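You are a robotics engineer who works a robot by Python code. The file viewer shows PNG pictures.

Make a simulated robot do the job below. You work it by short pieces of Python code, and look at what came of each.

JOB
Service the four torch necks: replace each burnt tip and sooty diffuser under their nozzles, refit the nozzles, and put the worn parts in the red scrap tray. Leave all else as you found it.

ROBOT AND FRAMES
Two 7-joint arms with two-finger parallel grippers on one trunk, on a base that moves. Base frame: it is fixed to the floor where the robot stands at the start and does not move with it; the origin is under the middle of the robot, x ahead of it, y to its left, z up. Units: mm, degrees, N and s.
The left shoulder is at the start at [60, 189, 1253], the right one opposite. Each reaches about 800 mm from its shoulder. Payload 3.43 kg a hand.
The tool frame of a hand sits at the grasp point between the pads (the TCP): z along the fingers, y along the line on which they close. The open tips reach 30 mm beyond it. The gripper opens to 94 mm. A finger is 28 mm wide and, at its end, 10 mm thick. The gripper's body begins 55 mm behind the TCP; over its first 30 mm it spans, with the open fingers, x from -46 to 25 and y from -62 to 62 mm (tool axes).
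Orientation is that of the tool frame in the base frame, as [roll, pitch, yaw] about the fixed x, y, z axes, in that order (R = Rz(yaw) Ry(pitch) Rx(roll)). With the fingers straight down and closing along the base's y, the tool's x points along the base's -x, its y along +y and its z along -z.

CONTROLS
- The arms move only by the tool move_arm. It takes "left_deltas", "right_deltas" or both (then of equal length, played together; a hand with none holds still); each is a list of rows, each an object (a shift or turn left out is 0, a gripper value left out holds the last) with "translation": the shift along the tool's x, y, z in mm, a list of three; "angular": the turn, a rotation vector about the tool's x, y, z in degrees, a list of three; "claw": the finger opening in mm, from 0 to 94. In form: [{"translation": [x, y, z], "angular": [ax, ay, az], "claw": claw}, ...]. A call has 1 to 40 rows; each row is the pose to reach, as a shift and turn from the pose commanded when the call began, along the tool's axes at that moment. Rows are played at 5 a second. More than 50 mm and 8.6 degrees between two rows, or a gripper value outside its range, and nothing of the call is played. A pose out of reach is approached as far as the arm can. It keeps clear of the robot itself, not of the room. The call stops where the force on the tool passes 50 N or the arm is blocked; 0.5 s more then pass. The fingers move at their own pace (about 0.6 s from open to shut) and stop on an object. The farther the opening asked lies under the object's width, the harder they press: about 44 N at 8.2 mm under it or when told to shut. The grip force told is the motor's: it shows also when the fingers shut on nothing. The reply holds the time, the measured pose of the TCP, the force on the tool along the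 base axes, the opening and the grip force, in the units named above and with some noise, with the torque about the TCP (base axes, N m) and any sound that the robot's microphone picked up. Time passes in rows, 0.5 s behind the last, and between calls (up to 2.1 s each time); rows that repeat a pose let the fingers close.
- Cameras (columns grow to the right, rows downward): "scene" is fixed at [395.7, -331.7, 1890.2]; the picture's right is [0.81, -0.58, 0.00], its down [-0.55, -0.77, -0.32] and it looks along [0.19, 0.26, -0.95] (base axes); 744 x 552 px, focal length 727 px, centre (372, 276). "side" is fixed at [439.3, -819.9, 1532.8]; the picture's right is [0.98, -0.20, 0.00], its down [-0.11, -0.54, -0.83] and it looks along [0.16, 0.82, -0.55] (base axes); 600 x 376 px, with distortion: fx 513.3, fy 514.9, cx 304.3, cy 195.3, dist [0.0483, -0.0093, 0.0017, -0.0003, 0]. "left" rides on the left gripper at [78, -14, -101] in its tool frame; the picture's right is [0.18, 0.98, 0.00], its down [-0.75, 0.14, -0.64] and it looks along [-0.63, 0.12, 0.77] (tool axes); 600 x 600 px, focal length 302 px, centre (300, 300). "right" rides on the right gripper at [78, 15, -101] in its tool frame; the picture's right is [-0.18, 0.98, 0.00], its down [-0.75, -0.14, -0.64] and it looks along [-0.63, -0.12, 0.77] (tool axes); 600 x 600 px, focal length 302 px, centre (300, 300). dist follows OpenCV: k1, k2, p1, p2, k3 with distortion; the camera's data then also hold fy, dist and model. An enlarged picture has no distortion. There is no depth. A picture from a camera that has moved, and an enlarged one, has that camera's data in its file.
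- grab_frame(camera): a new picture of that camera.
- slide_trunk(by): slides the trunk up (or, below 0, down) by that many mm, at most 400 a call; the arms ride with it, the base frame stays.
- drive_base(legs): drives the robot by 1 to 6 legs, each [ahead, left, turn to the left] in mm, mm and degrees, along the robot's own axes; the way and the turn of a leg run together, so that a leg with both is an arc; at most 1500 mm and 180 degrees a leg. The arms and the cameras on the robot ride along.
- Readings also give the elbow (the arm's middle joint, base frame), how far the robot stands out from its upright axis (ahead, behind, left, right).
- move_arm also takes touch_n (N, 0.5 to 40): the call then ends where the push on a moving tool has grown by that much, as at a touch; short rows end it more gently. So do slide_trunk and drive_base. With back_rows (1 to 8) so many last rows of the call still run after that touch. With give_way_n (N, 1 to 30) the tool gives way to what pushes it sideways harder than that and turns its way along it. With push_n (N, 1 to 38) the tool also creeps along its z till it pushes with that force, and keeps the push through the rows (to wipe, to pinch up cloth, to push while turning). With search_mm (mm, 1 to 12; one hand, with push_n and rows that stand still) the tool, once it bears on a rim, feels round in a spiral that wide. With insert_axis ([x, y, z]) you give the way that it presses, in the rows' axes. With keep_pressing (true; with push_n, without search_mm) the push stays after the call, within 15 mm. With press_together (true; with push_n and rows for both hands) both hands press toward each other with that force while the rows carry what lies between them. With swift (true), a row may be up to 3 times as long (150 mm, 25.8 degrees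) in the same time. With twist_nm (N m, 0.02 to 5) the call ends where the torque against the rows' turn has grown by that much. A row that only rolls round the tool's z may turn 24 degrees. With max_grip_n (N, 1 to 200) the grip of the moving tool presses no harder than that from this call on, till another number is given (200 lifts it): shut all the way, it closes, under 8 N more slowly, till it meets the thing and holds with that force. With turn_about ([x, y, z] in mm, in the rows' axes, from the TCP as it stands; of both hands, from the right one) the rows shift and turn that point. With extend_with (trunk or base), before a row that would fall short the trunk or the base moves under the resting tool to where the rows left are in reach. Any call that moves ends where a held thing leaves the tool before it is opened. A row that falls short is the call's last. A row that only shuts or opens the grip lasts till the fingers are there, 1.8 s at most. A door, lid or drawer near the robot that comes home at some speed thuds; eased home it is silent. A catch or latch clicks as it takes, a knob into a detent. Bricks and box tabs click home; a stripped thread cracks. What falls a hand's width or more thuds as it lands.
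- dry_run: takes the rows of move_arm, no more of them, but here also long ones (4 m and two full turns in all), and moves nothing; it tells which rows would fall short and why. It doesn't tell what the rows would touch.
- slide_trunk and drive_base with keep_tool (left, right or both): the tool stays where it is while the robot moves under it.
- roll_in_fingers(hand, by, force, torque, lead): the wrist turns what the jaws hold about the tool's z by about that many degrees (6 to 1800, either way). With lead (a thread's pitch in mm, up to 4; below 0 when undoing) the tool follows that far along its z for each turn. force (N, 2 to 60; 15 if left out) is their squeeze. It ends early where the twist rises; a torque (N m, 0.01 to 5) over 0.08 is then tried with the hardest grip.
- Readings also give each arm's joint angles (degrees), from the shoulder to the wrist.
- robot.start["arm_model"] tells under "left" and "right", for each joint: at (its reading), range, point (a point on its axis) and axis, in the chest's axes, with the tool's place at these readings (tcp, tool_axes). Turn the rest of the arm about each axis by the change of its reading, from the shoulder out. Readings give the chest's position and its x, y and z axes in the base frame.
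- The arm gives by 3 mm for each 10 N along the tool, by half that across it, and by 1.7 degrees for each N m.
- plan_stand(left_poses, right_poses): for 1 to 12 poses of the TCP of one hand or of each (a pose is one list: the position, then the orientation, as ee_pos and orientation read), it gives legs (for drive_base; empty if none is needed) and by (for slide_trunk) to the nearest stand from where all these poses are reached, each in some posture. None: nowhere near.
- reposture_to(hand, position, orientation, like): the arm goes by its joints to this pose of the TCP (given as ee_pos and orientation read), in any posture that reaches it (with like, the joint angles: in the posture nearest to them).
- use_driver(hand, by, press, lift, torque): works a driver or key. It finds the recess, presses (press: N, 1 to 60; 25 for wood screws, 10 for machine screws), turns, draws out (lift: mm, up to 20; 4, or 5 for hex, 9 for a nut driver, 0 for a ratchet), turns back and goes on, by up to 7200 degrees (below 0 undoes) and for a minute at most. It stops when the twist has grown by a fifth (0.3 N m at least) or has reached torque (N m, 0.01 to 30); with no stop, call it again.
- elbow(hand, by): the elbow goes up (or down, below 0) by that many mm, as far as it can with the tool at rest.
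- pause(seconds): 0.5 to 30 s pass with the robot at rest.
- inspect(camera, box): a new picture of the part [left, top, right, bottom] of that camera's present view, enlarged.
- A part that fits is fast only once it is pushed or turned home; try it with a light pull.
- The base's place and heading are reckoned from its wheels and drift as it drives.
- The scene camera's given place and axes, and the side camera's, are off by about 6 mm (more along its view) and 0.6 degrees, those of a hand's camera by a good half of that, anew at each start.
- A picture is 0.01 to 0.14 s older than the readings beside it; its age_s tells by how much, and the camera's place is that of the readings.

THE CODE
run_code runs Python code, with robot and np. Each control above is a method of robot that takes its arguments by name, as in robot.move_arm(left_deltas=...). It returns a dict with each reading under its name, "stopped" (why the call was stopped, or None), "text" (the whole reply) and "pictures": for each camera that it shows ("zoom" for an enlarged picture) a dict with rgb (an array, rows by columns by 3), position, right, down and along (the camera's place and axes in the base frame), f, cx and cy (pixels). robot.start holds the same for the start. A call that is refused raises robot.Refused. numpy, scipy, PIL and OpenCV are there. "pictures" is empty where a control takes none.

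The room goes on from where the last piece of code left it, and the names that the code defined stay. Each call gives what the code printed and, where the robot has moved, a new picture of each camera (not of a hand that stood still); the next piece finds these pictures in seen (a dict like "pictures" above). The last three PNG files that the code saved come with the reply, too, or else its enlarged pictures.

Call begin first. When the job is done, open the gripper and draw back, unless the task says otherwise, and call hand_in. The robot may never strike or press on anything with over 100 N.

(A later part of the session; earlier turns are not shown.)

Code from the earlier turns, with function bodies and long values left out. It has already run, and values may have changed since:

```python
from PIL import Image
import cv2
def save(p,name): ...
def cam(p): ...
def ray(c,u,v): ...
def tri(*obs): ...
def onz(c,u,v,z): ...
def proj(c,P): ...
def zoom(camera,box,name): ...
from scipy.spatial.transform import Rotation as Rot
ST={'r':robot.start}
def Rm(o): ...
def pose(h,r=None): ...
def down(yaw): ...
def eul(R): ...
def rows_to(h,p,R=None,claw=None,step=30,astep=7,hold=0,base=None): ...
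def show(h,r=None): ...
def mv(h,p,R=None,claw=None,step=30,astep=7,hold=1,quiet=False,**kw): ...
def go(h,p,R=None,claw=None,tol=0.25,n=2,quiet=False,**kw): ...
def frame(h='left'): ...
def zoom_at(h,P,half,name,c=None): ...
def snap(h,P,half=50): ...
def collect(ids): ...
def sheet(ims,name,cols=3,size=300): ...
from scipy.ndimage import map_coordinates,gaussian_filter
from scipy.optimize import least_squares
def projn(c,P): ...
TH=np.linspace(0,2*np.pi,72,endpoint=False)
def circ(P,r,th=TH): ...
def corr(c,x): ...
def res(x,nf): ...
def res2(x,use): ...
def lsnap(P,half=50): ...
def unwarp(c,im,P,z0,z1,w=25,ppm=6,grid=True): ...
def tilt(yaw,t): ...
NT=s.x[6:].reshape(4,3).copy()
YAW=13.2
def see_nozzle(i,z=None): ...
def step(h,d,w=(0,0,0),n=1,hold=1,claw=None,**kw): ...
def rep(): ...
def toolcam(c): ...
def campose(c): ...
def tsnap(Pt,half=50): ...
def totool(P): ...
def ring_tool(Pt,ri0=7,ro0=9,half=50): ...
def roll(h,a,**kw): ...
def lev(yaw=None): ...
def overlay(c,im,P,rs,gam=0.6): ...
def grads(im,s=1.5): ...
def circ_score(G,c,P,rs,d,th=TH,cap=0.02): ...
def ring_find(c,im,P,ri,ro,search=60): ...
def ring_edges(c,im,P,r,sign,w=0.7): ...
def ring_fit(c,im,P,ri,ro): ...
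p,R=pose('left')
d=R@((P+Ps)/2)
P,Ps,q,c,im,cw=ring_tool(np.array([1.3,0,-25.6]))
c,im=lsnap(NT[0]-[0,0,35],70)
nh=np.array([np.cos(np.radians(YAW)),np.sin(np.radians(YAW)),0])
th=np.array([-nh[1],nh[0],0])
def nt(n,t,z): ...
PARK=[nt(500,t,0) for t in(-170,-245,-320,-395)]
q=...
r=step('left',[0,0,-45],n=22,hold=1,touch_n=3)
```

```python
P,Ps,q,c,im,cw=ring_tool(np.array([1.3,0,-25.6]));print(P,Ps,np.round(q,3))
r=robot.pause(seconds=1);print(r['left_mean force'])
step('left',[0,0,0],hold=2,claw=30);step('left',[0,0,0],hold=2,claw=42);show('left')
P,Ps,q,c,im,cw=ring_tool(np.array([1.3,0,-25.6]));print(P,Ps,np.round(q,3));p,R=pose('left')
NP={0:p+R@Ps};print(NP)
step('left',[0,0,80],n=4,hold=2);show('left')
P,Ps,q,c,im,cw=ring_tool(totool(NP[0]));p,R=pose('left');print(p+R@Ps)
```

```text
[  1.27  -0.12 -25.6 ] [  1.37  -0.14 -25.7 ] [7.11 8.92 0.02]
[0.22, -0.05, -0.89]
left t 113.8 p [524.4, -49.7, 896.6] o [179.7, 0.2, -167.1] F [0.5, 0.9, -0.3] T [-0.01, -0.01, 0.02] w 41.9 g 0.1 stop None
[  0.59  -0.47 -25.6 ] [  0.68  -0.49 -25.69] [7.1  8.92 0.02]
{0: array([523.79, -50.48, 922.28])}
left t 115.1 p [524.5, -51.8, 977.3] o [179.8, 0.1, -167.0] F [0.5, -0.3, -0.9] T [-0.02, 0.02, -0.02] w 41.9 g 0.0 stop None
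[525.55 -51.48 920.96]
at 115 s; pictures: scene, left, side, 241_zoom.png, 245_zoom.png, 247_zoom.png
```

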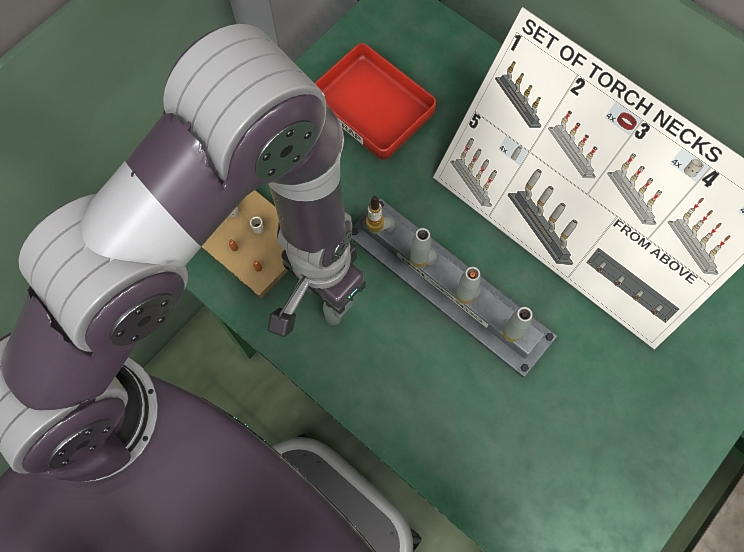

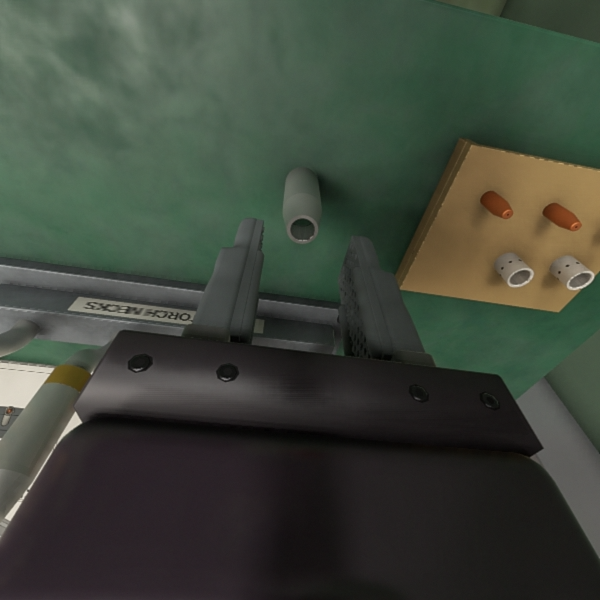

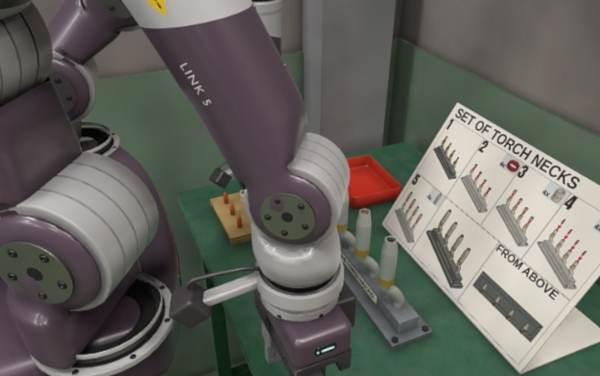

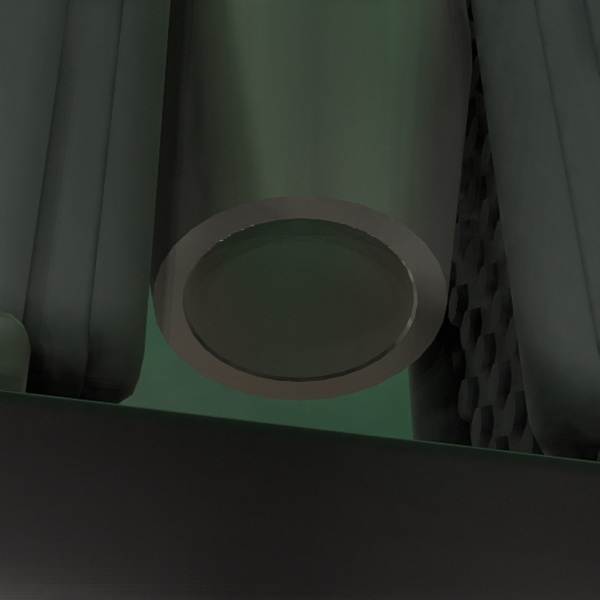

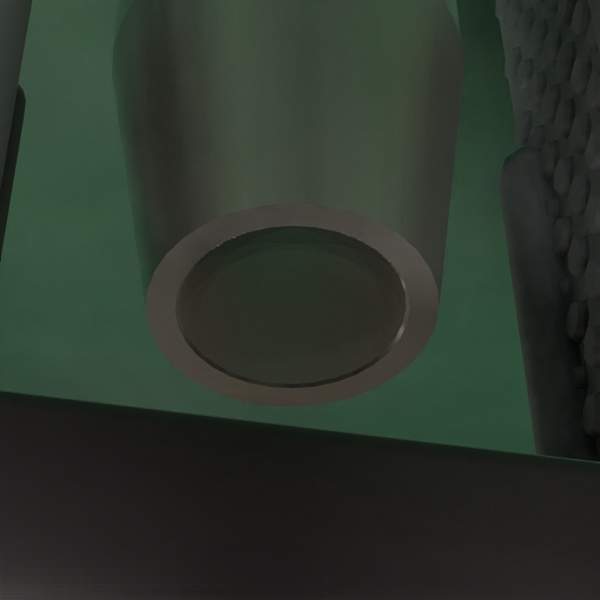

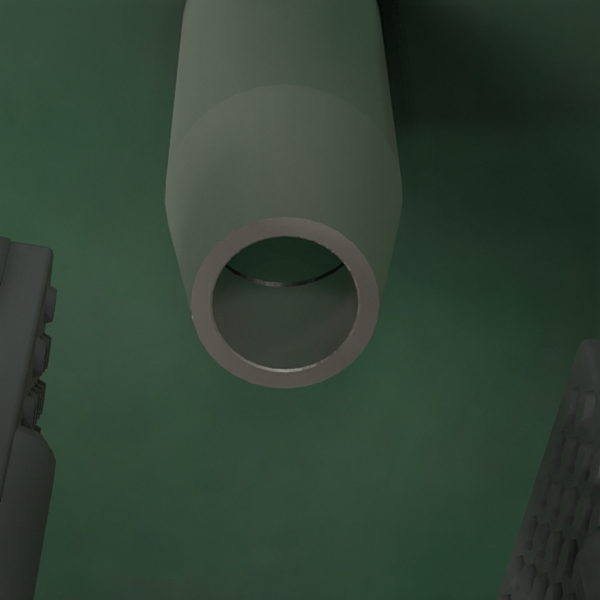

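```python
NP[0]=np.array([524.9,-51,921.6])
def meas_nozzle(Pw):
    P,Ps,q,c,im,cw=ring_tool(totool(Pw))
    assert abs(q[0]+q[1]-16)<0.45 and q[2]<0.1,q
    return (P+Ps)/2
def centre(meas,zt,tol=0.6,it=4,yaw=None,verbose=True):
    # meas() gives the target in the tool frame; bring it to (0,0,zt)
    for k in range(it):
        P=meas();R=pose('left')[1];e=P-np.array([0,0,zt])
        if verbose:print('  off',e)
        if np.abs(e[:2]).max()<tol and abs(e[2])<1.5:break
        d=R@e
        if abs(e[2])<1.5:d[2]=0
        n=max(1,int(np.ceil(np.linalg.norm(d)/12)))
        r=step('left',d,lev(yaw) if k==0 else (0,0,0),n=n,hold=2,**({'touch_n':6} if n>1 else {}))
        assert not r['stopped'],r['stopped']
    return e
def fmean(s=0.6):
    r=robot.pause(seconds=s);ST['r']=r;return np.array(r['left_mean force'])
def heard(r):
    return [l for l in r['text'].split('\n') if l.startswith('heard') or 'stopped' in l or 'out of reach' in l]
def grab_nozzle(Pw):
    mv('left',Pw+[0,0,50],down(YAW),claw=42,hold=2,quiet=True)
    centre(lambda:meas_nozzle(Pw),5,tol=1.5,it=2)
    centre(lambda:meas_nozzle(Pw),-24)
    step('left',[0,0,0],hold=6,claw=0,max_grip_n=30);show('left')
    P=meas_nozzle(Pw);print('held',P);return P
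def pull_off():
    r=step('left',[0,0,10],n=10,hold=1,touch_n=20);show('left');print(heard(r));assert not r['stopped']
    r=step('left',[0,0,22],n=4,hold=1,touch_n=8);assert not r['stopped']
    r=step('left',[0,0,65],n=5,hold=2,touch_n=8);show('left');assert not r['stopped']
mv('left',[530,-55,1100],down(YAW),quiet=True)
H=grab_nozzle(NT[1]);pull_off()
c,im=lsnap(NT[1]-[0,0,35],70)
Image.fromarray(im).save('a.png')
```

```text
off [ 0.51 -0.15 47.57]
  off [ 0.87 -0.45 -1.14]
  off [ 0.88 -0.45 27.84]
  off [-0.67  0.11  0.09]
  off [ 0.22 -0.2   0.85]
left t 125.9 p [653.1, -82.1, 1019.1] o [179.9, 0.3, -167.2] F [1.5, 0.6, 0.7] T [0.09, -0.03, 0.01] w 24.6 g 26.1 stop None
held [  0.15  -0.32 -23.31]
left t 128.4 p [653.3, -81.4, 1029.2] o [179.9, 0.3, -167.2] F [0.9, 0.5, -0.3] T [0.05, 0.02, 0.0] w 24.6 g 26.3 stop None
['heard: pop']
left t 133.0 p [653.7, -81.3, 1116.6] o [-179.9, 0.3, -167.2] F [0.4, 0.5, -1.5] T [-0.01, -0.05, -0.02] w 24.6 g 26.4 stop None
at 133 s; pictures: scene, left, side, a.png
```

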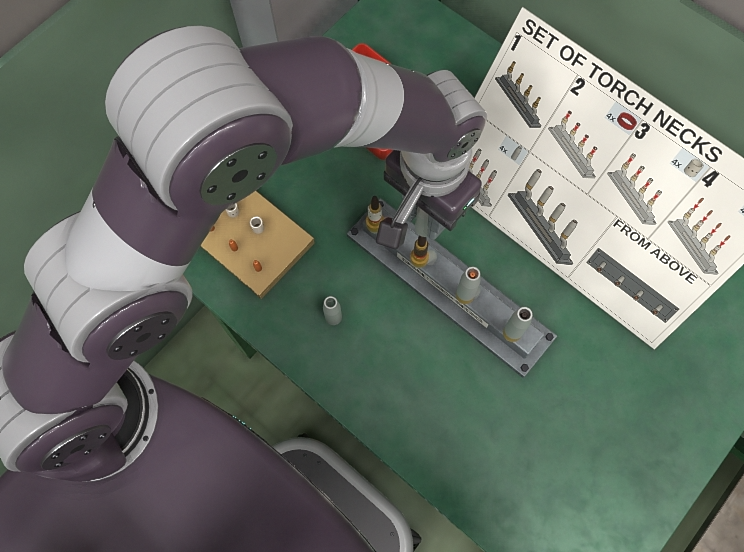

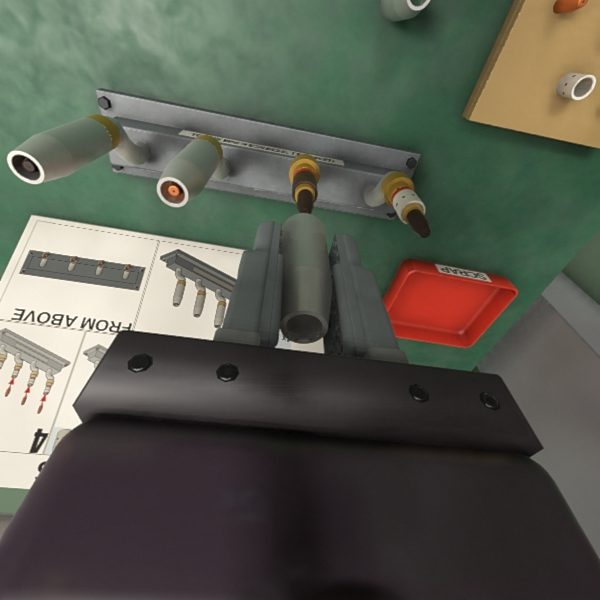

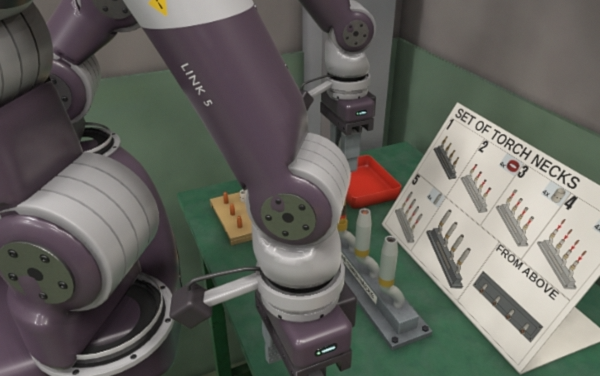

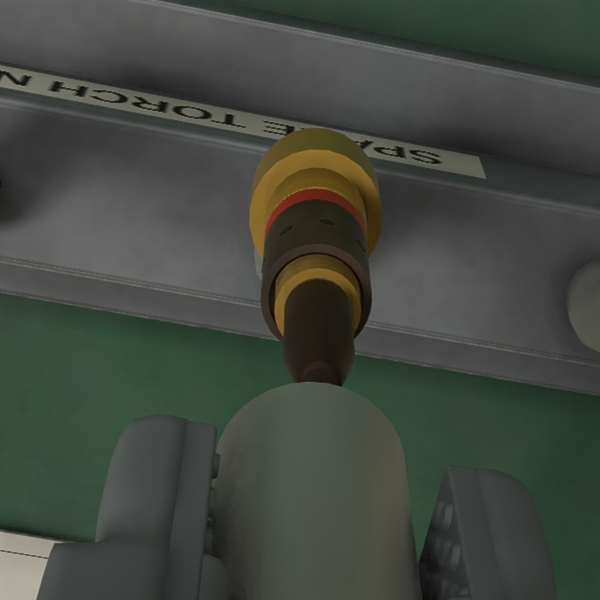

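```python
def park(i,H):
    mv('left',PARK[i]+[0,0,1116],down(YAW),quiet=True)
    mv('left',PARK[i]+[0,0,921.6+H[2]+14],down(YAW),hold=2,quiet=True)
    r=step('left',[0,0,-20],lev(),n=14,hold=1,touch_n=3);show('left');assert r['stopped']
    step('left',[0,0,0],hold=2,claw=30);step('left',[0,0,0],hold=2,claw=42)
    P,Ps,q,c,im,cw=ring_tool(H);p,R=pose('left');a=p+R@Ps
    step('left',[0,0,80],n=4,hold=2)
    P=meas_nozzle(a);p,R=pose('left');NP[i]=(a+p+R@P)/2;print('parked',NP[i])
    mv('left',PARK[i]+[0,0,1100],down(YAW),quiet=True)
park(1,H)
H=grab_nozzle(NT[2]);pull_off()
c,im=lsnap(NT[2]-[0,0,35],70)
Image.fromarray(im).save('a.png')
```

```text
left t 139.1 p [541.6, -124.8, 898.8] o [179.9, 0.0, -166.5] F [0.2, 0.2, -0.4] T [0.0, -0.04, -0.01] w 24.6 g 26.2 stop stopped in row 10 (left hand): the force on the tool changed by as much as was asked; the commanded pose now lies on the row's line, as far along as the tool got
parked [ 541.63 -124.75  921.95]
  off [-0.26 -0.34 43.96]
  off [-0.4  -0.3  -0.25]
  off [-0.4  -0.3  28.75]
  off [-0.93  0.91 -0.56]
  off [ 0.61  0.25 -0.71]
  off [-0.03 -0.42 -0.23]
left t 153.8 p [672.7, -158.9, 1018.5] o [179.9, 0.2, -167.0] F [0.9, -1.0, 0.2] T [-0.03, 0.03, 0.02] w 25.0 g 26.1 stop None
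held [ -0.29  -0.02 -23.87]
left t 156.5 p [672.9, -158.1, 1028.2] o [179.9, 0.2, -167.0] F [-0.7, -0.9, 0.2] T [-0.03, 0.06, -0.01] w 25.0 g 26.3 stop None
['heard: pop']
left t 160.9 p [674.6, -157.6, 1115.4] o [179.8, 0.2, -167.0] F [0.4, 0.2, -0.5] T [0.01, 0.01, 0.0] w 25.0 g 26.2 stop None
at 161 s; pictures: scene, left, side, a.png
```

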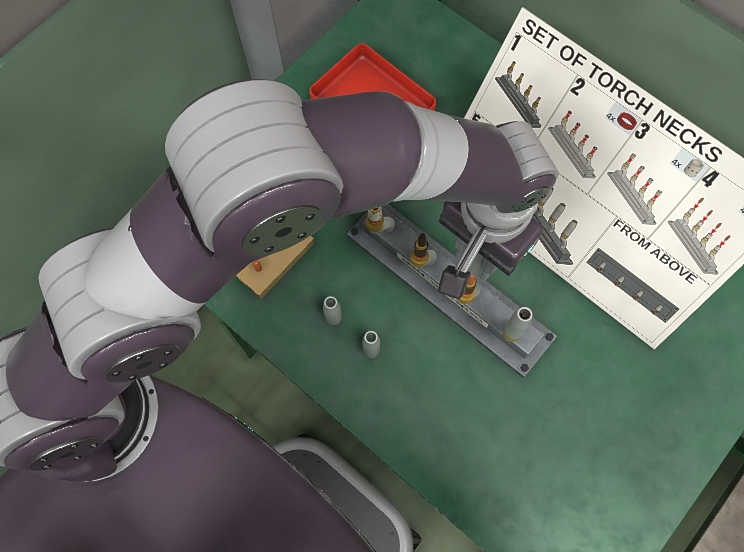

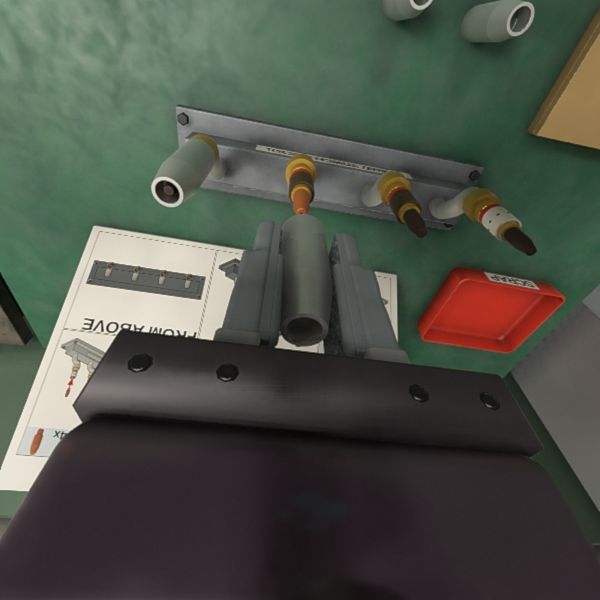

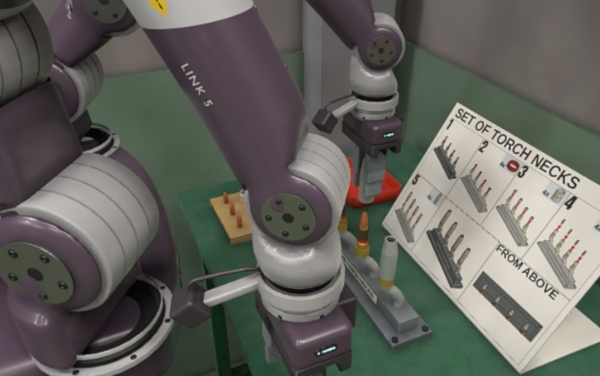

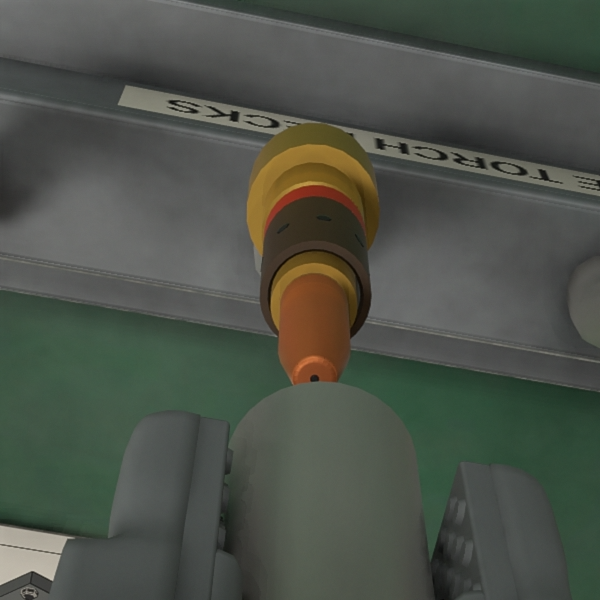

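```python
park(2,H)
H=grab_nozzle(NT[3]);pull_off()
c,im=lsnap(NT[3]-[0,0,35],70)
Image.fromarray(im).save('a.png')
park(3,H)
```

```text
left t 167.6 p [563.1, -200.2, 897.4] o [-179.9, -0.2, -166.9] F [0.4, 0.3, -0.7] T [0.04, 0.0, 0.02] w 25.0 g 26.3 stop stopped in row 12 (left hand): the force on the tool changed by as much as was asked; the commanded pose now lies on the row's line, as far along as the tool got
parked [ 563.27 -199.67  921.42]
  off [-1.95 -0.66 45.85]
  off [ 0.52  0.43 -0.7 ]
  off [ 0.53  0.43 28.29]
  off [ 1.16 -0.43  0.72]
  off [-0.09  0.13  1.51]
  off [ 0.3  -0.11 -0.75]
left t 182.0 p [690.3, -236.4, 1017.9] o [179.9, 0.1, -167.0] F [-0.3, 0.8, 0.1] T [0.0, 0.11, 0.01] w 24.5 g 26.6 stop None
held [  0.66  -0.05 -24.78]
left t 184.5 p [690.8, -236.5, 1026.5] o [-179.8, 0.6, -167.0] F [2.8, 0.6, -2.0] T [0.04, -0.14, 0.0] w 24.5 g 26.3 stop None
['heard: pop']
left t 188.9 p [690.8, -237.2, 1113.9] o [-180.0, 0.3, -167.0] F [1.2, 0.2, -0.8] T [0.01, 0.02, -0.01] w 24.5 g 26.7 stop None
left t 195.3 p [578.4, -271.5, 897.7] o [-179.8, 0.1, -166.9] F [1.0, -0.5, -0.4] T [-0.03, -0.02, 0.01] w 24.5 g 26.9 stop stopped in row 11 (left hand): the force on the tool changed by as much as was asked; the commanded pose now lies on the row's line, as far along as the tool got
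parked [ 579.13 -272.08  922.45]
at 200 s; pictures: scene, left, side, a.png
```

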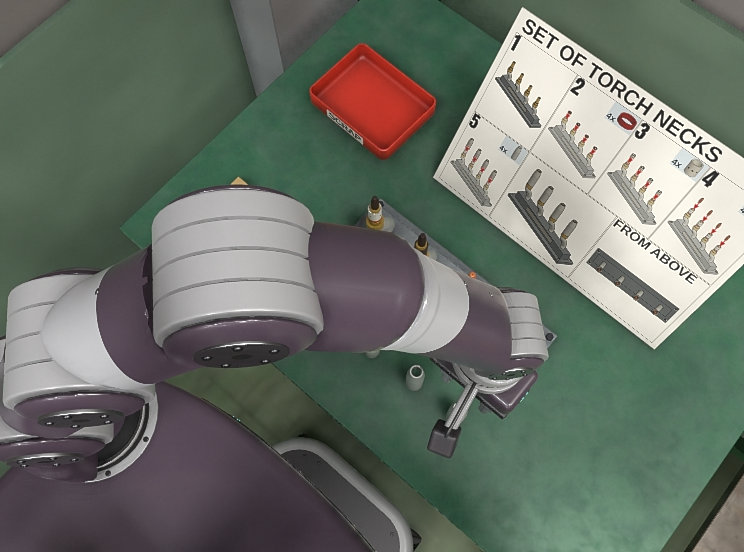

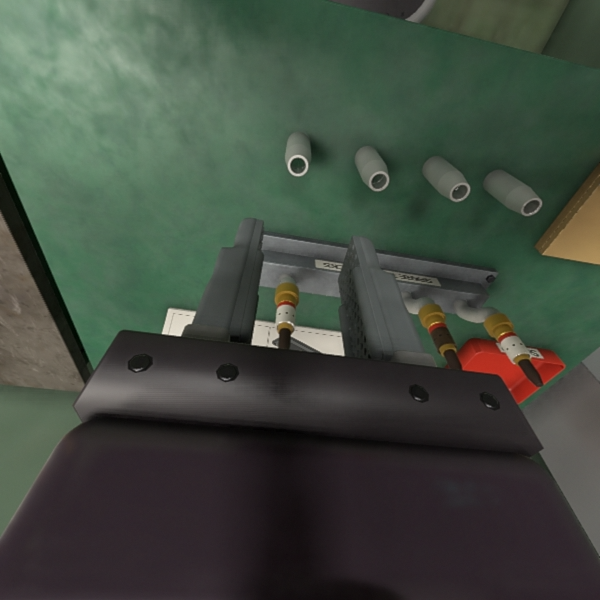

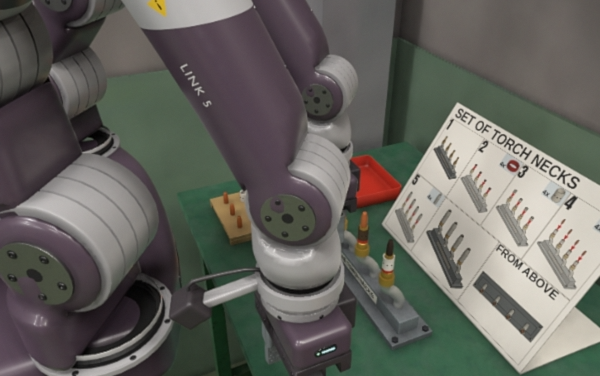

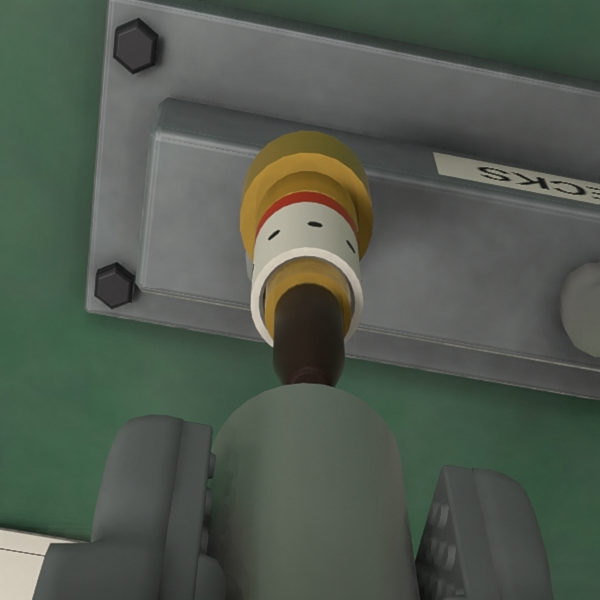

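```python
mv('left',[625,-170,1085],tilt(13.2,30),claw=94,hold=4)
outs=[]
for i in range(4):
    c,im=lsnap(NT[i]-[0,0,40],65)
    outs.append(unwarp(c,im,NT[i],945,1050,w=20,ppm=8))
Image.fromarray(np.hstack(outs)).save('a.png')
c,im=frame();print(proj(c,[900,-340,1000]))
```

```text
left t 202.2 p [623.7, -170.4, 1084.7] o [179.9, 29.8, -166.8] F [0.9, -0.1, -0.7] T [0.0, -0.01, -0.02] w 93.7 g 0.1 stop None
[ 76.45 266.79]
at 202 s; pictures: scene, left, side, a.png
```

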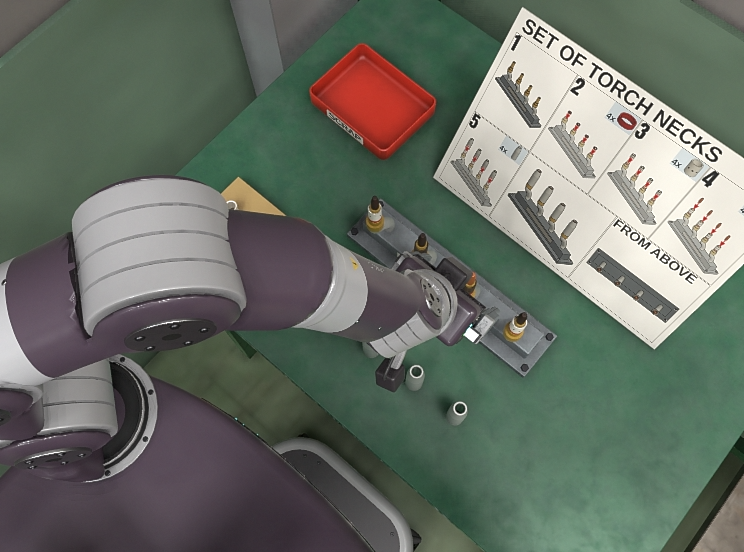

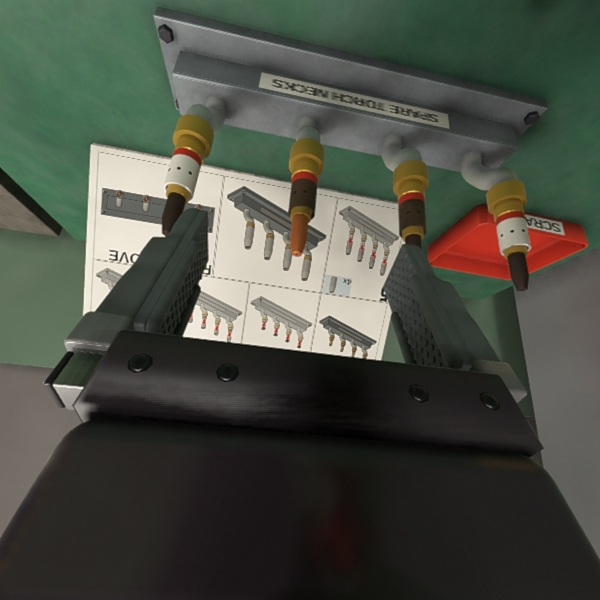

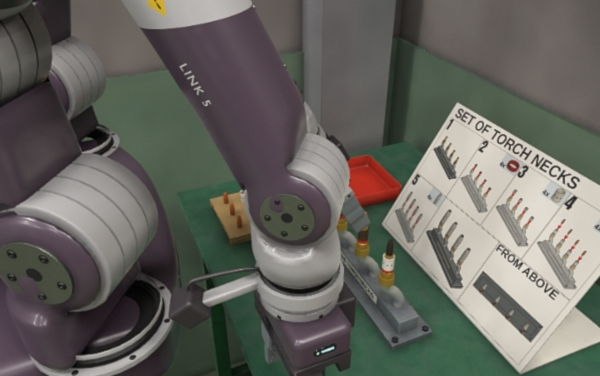

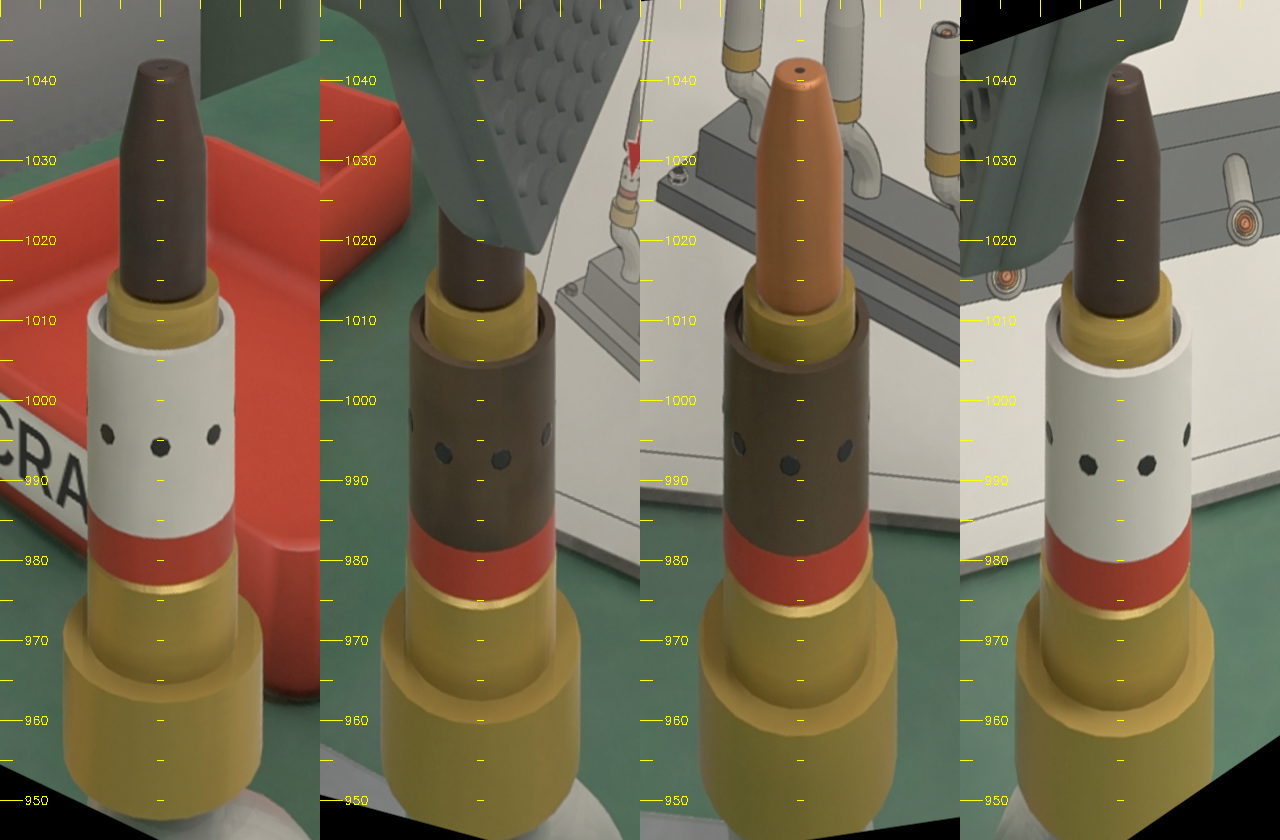

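```python
def model_pts(prof,circs,campos,P,Rm_,fing=None):
    # prof: list of (s0,r0,s1,r1) solid segments; circs: list of (s,r); returns model pts and tangents (model frame)
    cm=Rm_.T@(campos-P);ang=np.arctan2(cm[1],cm[0]);D=np.hypot(cm[0],cm[1])
    pts=[];tan=[];gid=[]
    for k,(s,r) in enumerate(circs):
        t=np.linspace(0,2*np.pi,max(16,int(r*7)),endpoint=False)
        pts.append(np.stack([r*np.cos(t),r*np.sin(t),0*t+s],1));tan.append(np.stack([-np.sin(t),np.cos(t),0*t],1));gid+= [k]*len(t)
    for k,(s0,r0,s1,r1) in enumerate(prof):
        if s1-s0<3:continue
        m=(r1-r0)/(s1-s0);ca=(r0+m*(cm[2]-s0))/D
        if abs(ca)>=1:continue
        ss=np.arange(s0+1,s1-0.9,0.8);rr=r0+m*(ss-s0)
        for sg in(-1,1):
            t=ang+sg*np.arccos(ca)
            pts.append(np.stack([rr*np.cos(t),rr*np.sin(t),ss],1));tan.append(np.tile([m*np.cos(t),m*np.sin(t),1],(len(ss),1)));gid+=[100+k]*len(ss)
    pts=np.vstack(pts);tan=np.vstack(tan);gid=np.array(gid)
    d=cm-pts;d/=np.linalg.norm(d,axis=1)[:,None]
    q=pts[:,None]+d[:,None]*np.arange(0.6,100,0.6)[None,:,None];rq=np.hypot(q[...,0],q[...,1]);vis=np.ones(len(pts),bool)
    for s0,r0,s1,r1 in prof:
        vis&=~((q[...,2]>s0+0.05)&(q[...,2]<s1)&(rq<r0+(r1-r0)*(q[...,2]-s0)/(s1-s0)-0.12)).any(1)
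    if fing is not None:
        qt=np.concatenate([pts[:,None],q],1)@Rm_.T+P
        vis&=~((abs(qt[...,0])<14.5)&(qt[...,2]<31)&(abs(qt[...,1])>fing/2-0.7)&(abs(qt[...,1])<fing/2+18)).any(1)
    return pts[vis],tan[vis],gid[vis]
def fit_shape(c,im,P,prof,circs,Rm_=np.eye(3),fing=None,search=45,zsig=None,tilt=False,hide=None):
    P=np.array(P,float);P0=P.copy();G=grads(im);H_,W_=im.shape[:2]
    g=gaussian_filter(im.astype(float),(1,1,0))
    def geo(P,R):
        pts,tan,gid=model_pts(prof,circs,c['position'],P,R,fing)
        if hide is not None:
            k=~hide(pts@R.T+P);pts,tan,gid=pts[k],tan[k],gid[k]
        a=projn(c,pts@R.T+P);t=projn(c,(pts+0.05*tan)@R.T+P)-a;n=np.stack([t[:,1],-t[:,0]],1);n/=np.linalg.norm(n,axis=1)[:,None]
        k=(a>8).all(1)&(a<H_-8).all(1)
        return pts[k],a[k],n[k],gid[k]
    R=Rm_.copy()
    if search:
        pts,a,n,gid=geo(P,R);d=np.mgrid[-search:search+1:2,-search:search+1:2].reshape(2,-1).T
        q=np.rint(a[None]+d[:,None]).astype(int);x=np.clip(q[...,0],0,W_-1);y=np.clip(q[...,1],0,H_-1);gx=G[0][y,x];gy=G[1][y,x]
        gn=np.abs(gx*n[None,:,0,None]+gy*n[None,:,1,None]).max(-1);gt=np.abs(-gx*n[None,:,1,None]+gy*n[None,:,0,None]).max(-1)
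        k=np.clip(gn-gt,0,0.03).mean(1).argmax();P=onz(c,*(proj(c,P)+d[k]),P[2])
    ppm=c['f']/((P-c['position'])@c['along'])
    for w in(0.8,0.5,0.35):
        pts,a,n,gid=geo(P,R);o=np.linspace(-w,w,33)*ppm
        q=a[:,None]+n[:,None]*o[None,:,None]
        v=np.stack([map_coordinates(g[...,j],[q[...,1],q[...,0]],order=1,mode='nearest') for j in range(3)],-1)
        dv=np.linalg.norm(np.gradient(v,axis=1),axis=-1)/(o[1]-o[0]);k=dv[:,1:-1].argmax(1)+1;st=dv[np.arange(len(k)),k]
        ok=(st>2.0)&(k>1)&(k<31);e=q[np.arange(len(k)),k]
        def f(x):
            R2=Rot.from_rotvec([x[3],x[4],0],degrees=True).as_matrix()@Rm_
            r=((projn(c,pts[ok]@R2.T+x[:3])-e[ok])*n[ok]).sum(1)/ppm
            return r
        def ff(x):
            r=f(x);r=np.sign(r)*0.1*np.sqrt(np.log1p((r/0.1)**2))
            return np.concatenate([r,[(x[2]-P0[2])*(0.5/zsig if zsig else 0.01)],x[3:]*(0.02 if tilt else 50)])
        x0=np.concatenate([P,Rot.from_matrix(R@Rm_.T).as_rotvec(degrees=True)[:2]])
        s=least_squares(ff,x0);P=s.x[:3];R=Rot.from_rotvec([s.x[3],s.x[4],0],degrees=True).as_matrix()@Rm_
    r=f(s.x);inl=(abs(r)<0.15).sum()/len(pts)
    ov=(255*(im/255.)**0.6).astype(np.uint8).copy()
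    for u in projn(c,pts@R.T+P):cv2.circle(ov,tuple(int(round(x*4)) for x in u),4,(0,255,255),-1,cv2.LINE_AA,2)
    return dict(P=P,R=R,tilt=s.x[3:],inl=inl,ov=ov,res={int(k):round(float(np.median(r[gid[ok]==k])),2) for k in np.unique(gid[ok])})
# reference point: centre of the stem's top face; s grows downward
ZS=1014.5
TIP=[(-26.8,3.2,-15.5,5.5),(-15.5,5.5,0,5.5)];TIPC=[(-26.8,3.2),(0,5.5)]
STEM=[(0,7,33,7)];DIF=[(4.5,9.2,27,9.2)];DIFC=[(4.5,9.2),(4.5,7.75),(27,9.2)]
LOW=[(27,9.2,33,9.2),(33,9.5,44.5,9.5),(44.5,12.5,59.5,12.5)];LOWC=[(33,9.2),(44.5,12.5),(44.5,9.5),(59.5,12.5)]
NS=NT.copy();NS[:,2]=ZS
ovs=[]
for i in(0,2,3):
    c,im=lsnap(NT[i]-[0,0,40],65)
    f=fit_shape(c,im,NS[i],TIP+STEM+DIF+LOW,TIPC+DIFC+LOWC,np.diag([1.,-1,-1]));print(f['P']-NS[i],f['inl'],f['res']);ovs.append(f['ov'])
mv('left',[625,-100,1110],down(YAW),claw=24,quiet=True)
mv('left',NT[0]+[0,0,45],down(YAW),hold=2)
c,im,cw=tsnap(totool(NS[0])+[0,0,0],55)
f=fit_shape(c,im,totool(NS[0]),TIP+STEM+DIF+LOW,TIPC+DIFC+LOWC,fing=24);print(f['P'],totool(NS[0]),f['inl'],f['res']);ovs.append(f['ov'])
sheet(ovs,'a.png',2,600)
```

```text
[ 1.5   2.02 -0.72] 0.6062378167641326 {0: 0.02, 1: -0.12, 2: -0.05, 3: -0.18, 4: 0.08, 5: 0.19, 6: -0.06, 7: 0.03, 8: 0.01, 100: -0.04, 101: -0.06, 102: -0.03, 103: 0.14, 104: 0.12, 105: -0.03, 106: -0.06}
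[ 2.    1.05 -1.34] 0.5138888888888888 {0: 0.07, 1: -0.18, 2: -0.02, 3: -0.02, 4: 0.06, 5: -0.03, 6: -0.04, 7: 0.07, 8: 0.17, 100: -0.18, 101: -0.27, 102: -0.18, 103: 0.17, 104: 0.06, 105: -0.06, 106: -0.04}
[ 3.21 -0.02 -2.74] 0.4550898203592814 {0: -0.18, 1: 0.04, 2: -0.04, 3: -0.05, 4: 0.05, 5: 0.1, 6: -0.16, 7: -0.13, 8: 0.07, 100: -0.2, 101: 0.07, 102: 0.09, 103: -0.06, 104: 0.0, 105: 0.3, 106: 0.25}
left t 205.5 p [637.2, -3.6, 1086.6] o [-179.9, 0.0, -166.7] F [0.4, 0.1, -0.4] T [0.0, 0.0, 0.01] w 23.7 g 0.0 stop None
[ 0.22  1.2  74.56] [ 0.91  1.02 72.1 ] 0.5874524714828897 {0: 0.0, 1: -0.04, 2: -0.09, 3: -0.19, 4: -0.15, 5: -0.05, 6: 0.03, 7: 0.17, 8: 0.18, 100: -0.11, 101: -0.11, 102: -0.11, 103: -0.0, 104: 0.07, 105: 0.01, 106: 0.07}
at 205 s; pictures: scene, left, side, a.png
```

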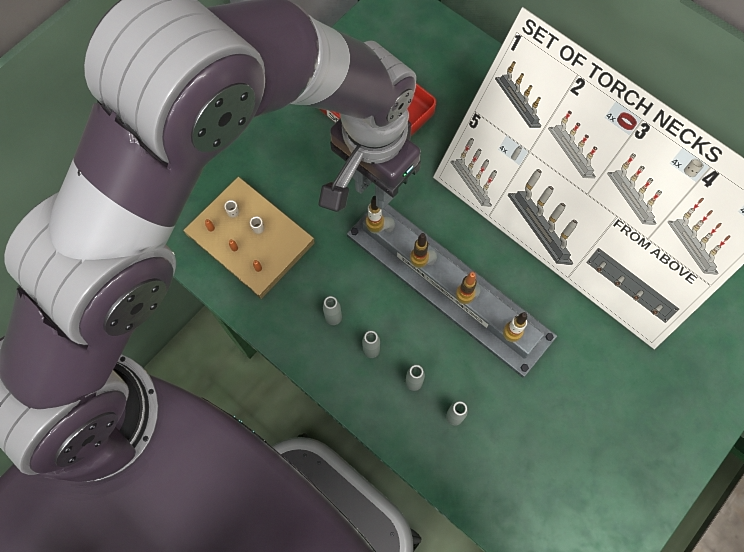

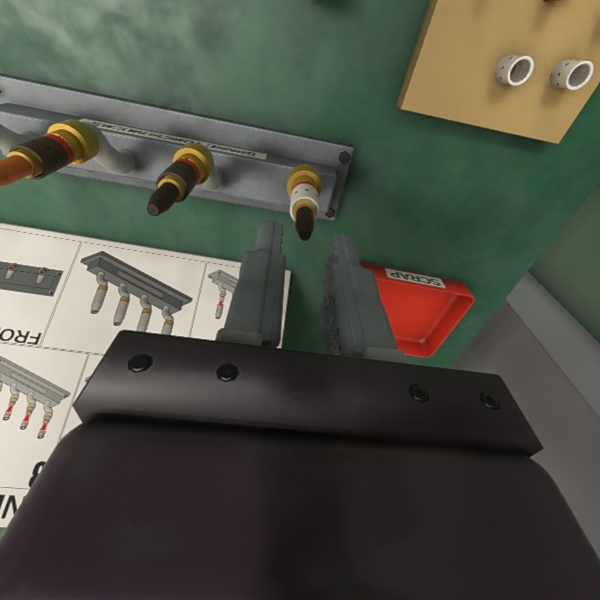

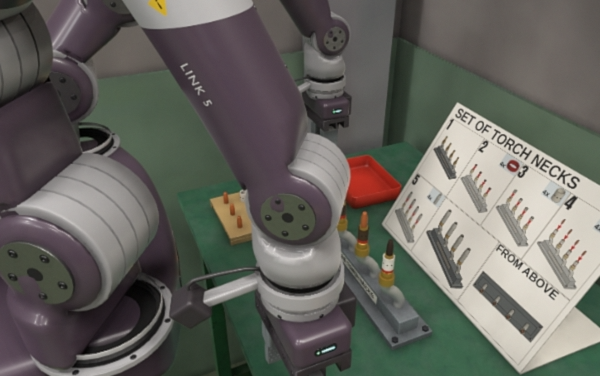

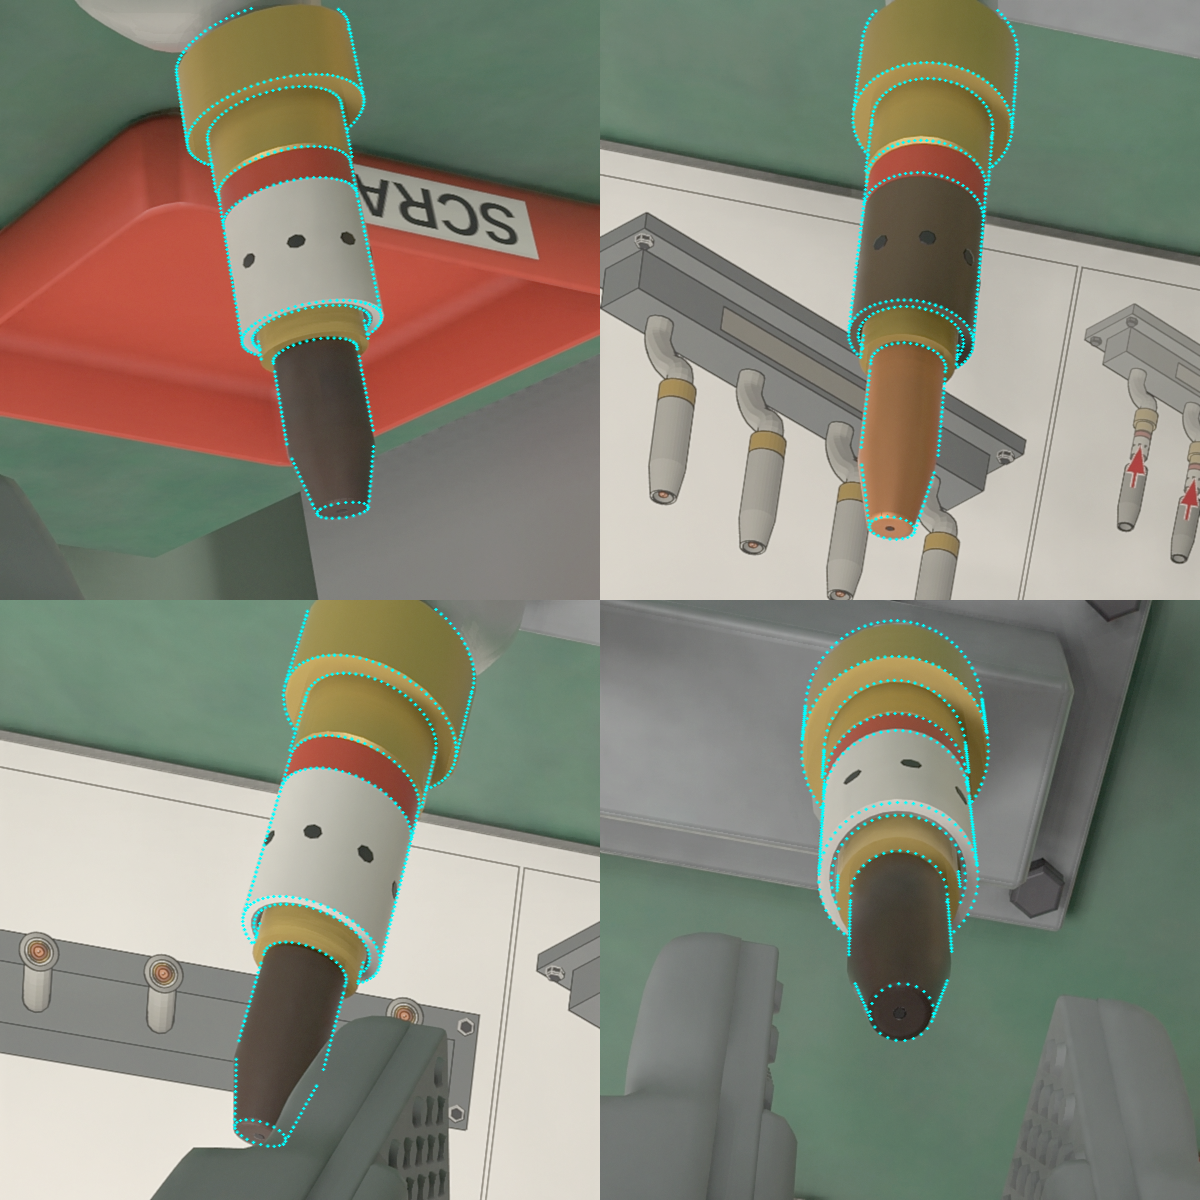

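```python
for uv in[(168,342),(460,397)]:
    o,d=ray(c,*uv);print(o+d*(14-o[0])/d[0],o+d*(13-o[0])/d[0])
K=0.988
def sc(L):return [tuple(K*x for x in t) for t in L]
TIP,TIPC,STEM,DIF,DIFC,LOW,LOWC=map(sc,(TIP,TIPC,STEM,DIF,DIFC,LOW,LOWC))
LAST={}
def meas_neck(i,tip=True,dif=True,half=55,hide=None,off=0):
    Pt=totool(NS[i]);c,im,cw=tsnap(Pt+[0,0,off],half)
    p2,R2=campose(cw);z=(Pt[2]+(R2.T@(NS[i]-p2))[2])/2
    Pt[2]=z
    Rn=pose('left')[1].T@down(eul(pose('left')[1])[2]+180)
    f=fit_shape(c,im,Pt,(TIP if tip else [])+STEM+(DIF if dif else [])+LOW,(TIPC if tip else [(0,6.6)])+(DIFC if dif else [(26.7,9.1)])+LOWC,Rm_=Rn,fing=ST['r']['left_width'],hide=hide)
    P=f['P'];Pz=c['position']+(P-c['position'])*(z-c['position'][2])/(P[2]-c['position'][2])
    LAST.update(f=f,c=c,im=im,Pz=Pz,P=P)
    assert f['inl']>0.3 and abs(P[2]-z)<4,(f['inl'],P,z)
    return (P+Pz)/2
e=centre(lambda:meas_neck(0),55,tol=0.8);print(LAST['P'],LAST['Pz'],LAST['f']['inl'])
e=centre(lambda:meas_neck(0),33,tol=0.45);print(LAST['P'],LAST['Pz'],LAST['f']['inl'])
Image.fromarray(LAST['f']['ov']).save('a.png');show('left')
```

```text
[ 14.   -13.45  30.46] [ 13.   -13.41  32.48]
[14.   12.53 29.12] [13.   12.96 31.11]
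  off [ 1.17  0.94 17.34]
  off [ 1.01 -0.93  0.1 ]
  off [-0.08 -0.14  0.46]
[-0.1  -0.14 55.49] [-0.07 -0.15 55.43] 0.6766467065868264
  off [-0.09 -0.14 22.44]
  off [-0.67  0.64  0.73]
  off [1.04 0.47 1.02]
  off [-0.67 -0.47  0.92]
[-0.66 -0.47 33.91] [-0.67 -0.47 33.92] 0.7048832271762208
left t 211.1 p [635.2, -3.0, 1047.9] o [179.8, 0.3, -166.8] F [0.3, 0.2, -0.1] T [0.01, -0.05, 0.02] w 23.7 g 0.1 stop None
at 211 s; pictures: scene, left, side, a.png
```

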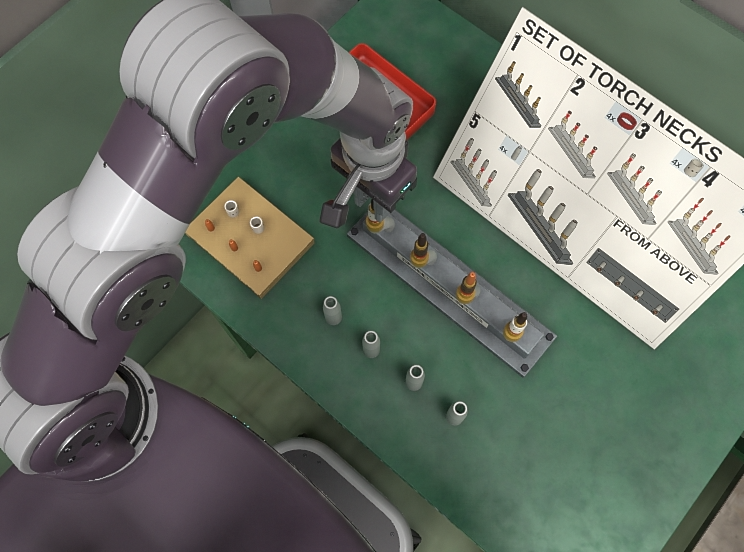

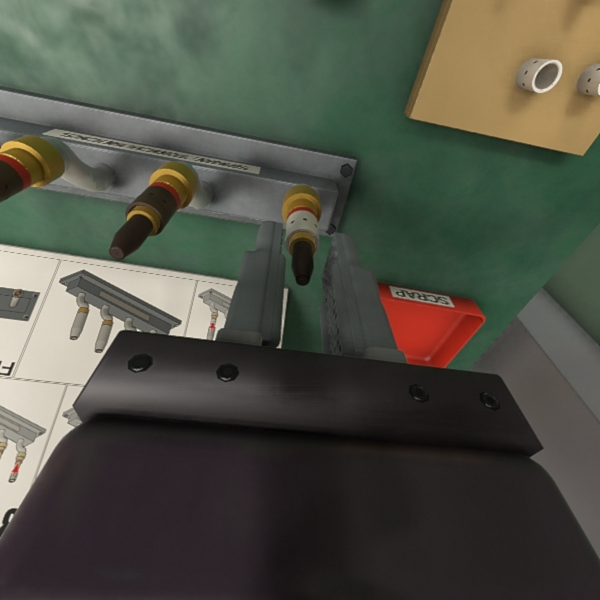

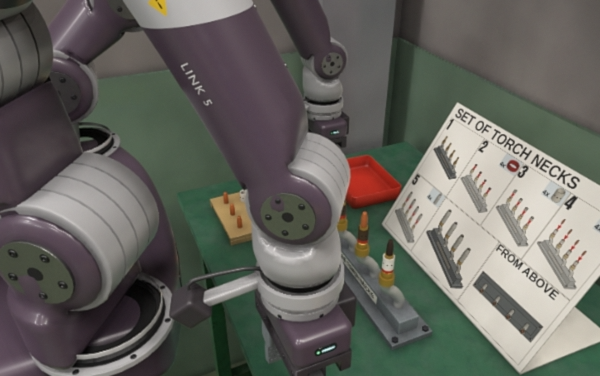

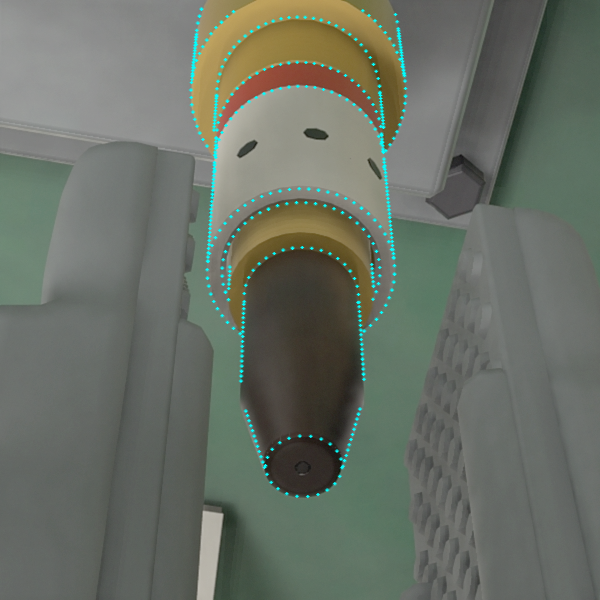

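```python
print(meas_neck(0))
step('left',[0,0,0],hold=6,claw=0,max_grip_n=30);show('left')
print(meas_neck(0),fmean())
r=step('left',[0,0,8],n=12,hold=1,touch_n=14);show('left');print(heard(r))
print(meas_neck(0),fmean())
Image.fromarray(LAST['f']['ov']).save('a.png')
```

```text
[-0.56 -0.39 33.93]
left t 213.3 p [636.2, -3.2, 1048.1] o [179.7, 0.2, -166.8] F [1.6, -0.3, -0.2] T [0.03, -0.07, 0.01] w 9.2 g 28.3 stop None
[ 0.52  0.19 34.25] [ 1.1   0.72 -0.37]
left t 216.7 p [635.1, -2.8, 1054.9] o [179.8, 0.3, -166.8] F [2.9, -1.3, -1.3] T [-0.07, -0.14, 0.0] w 9.2 g 28.5 stop None
[]
[ 0.55 -0.27 41.18] [ 2.42 -0.58 -0.85]
at 217 s; pictures: scene, left, side, a.png
```

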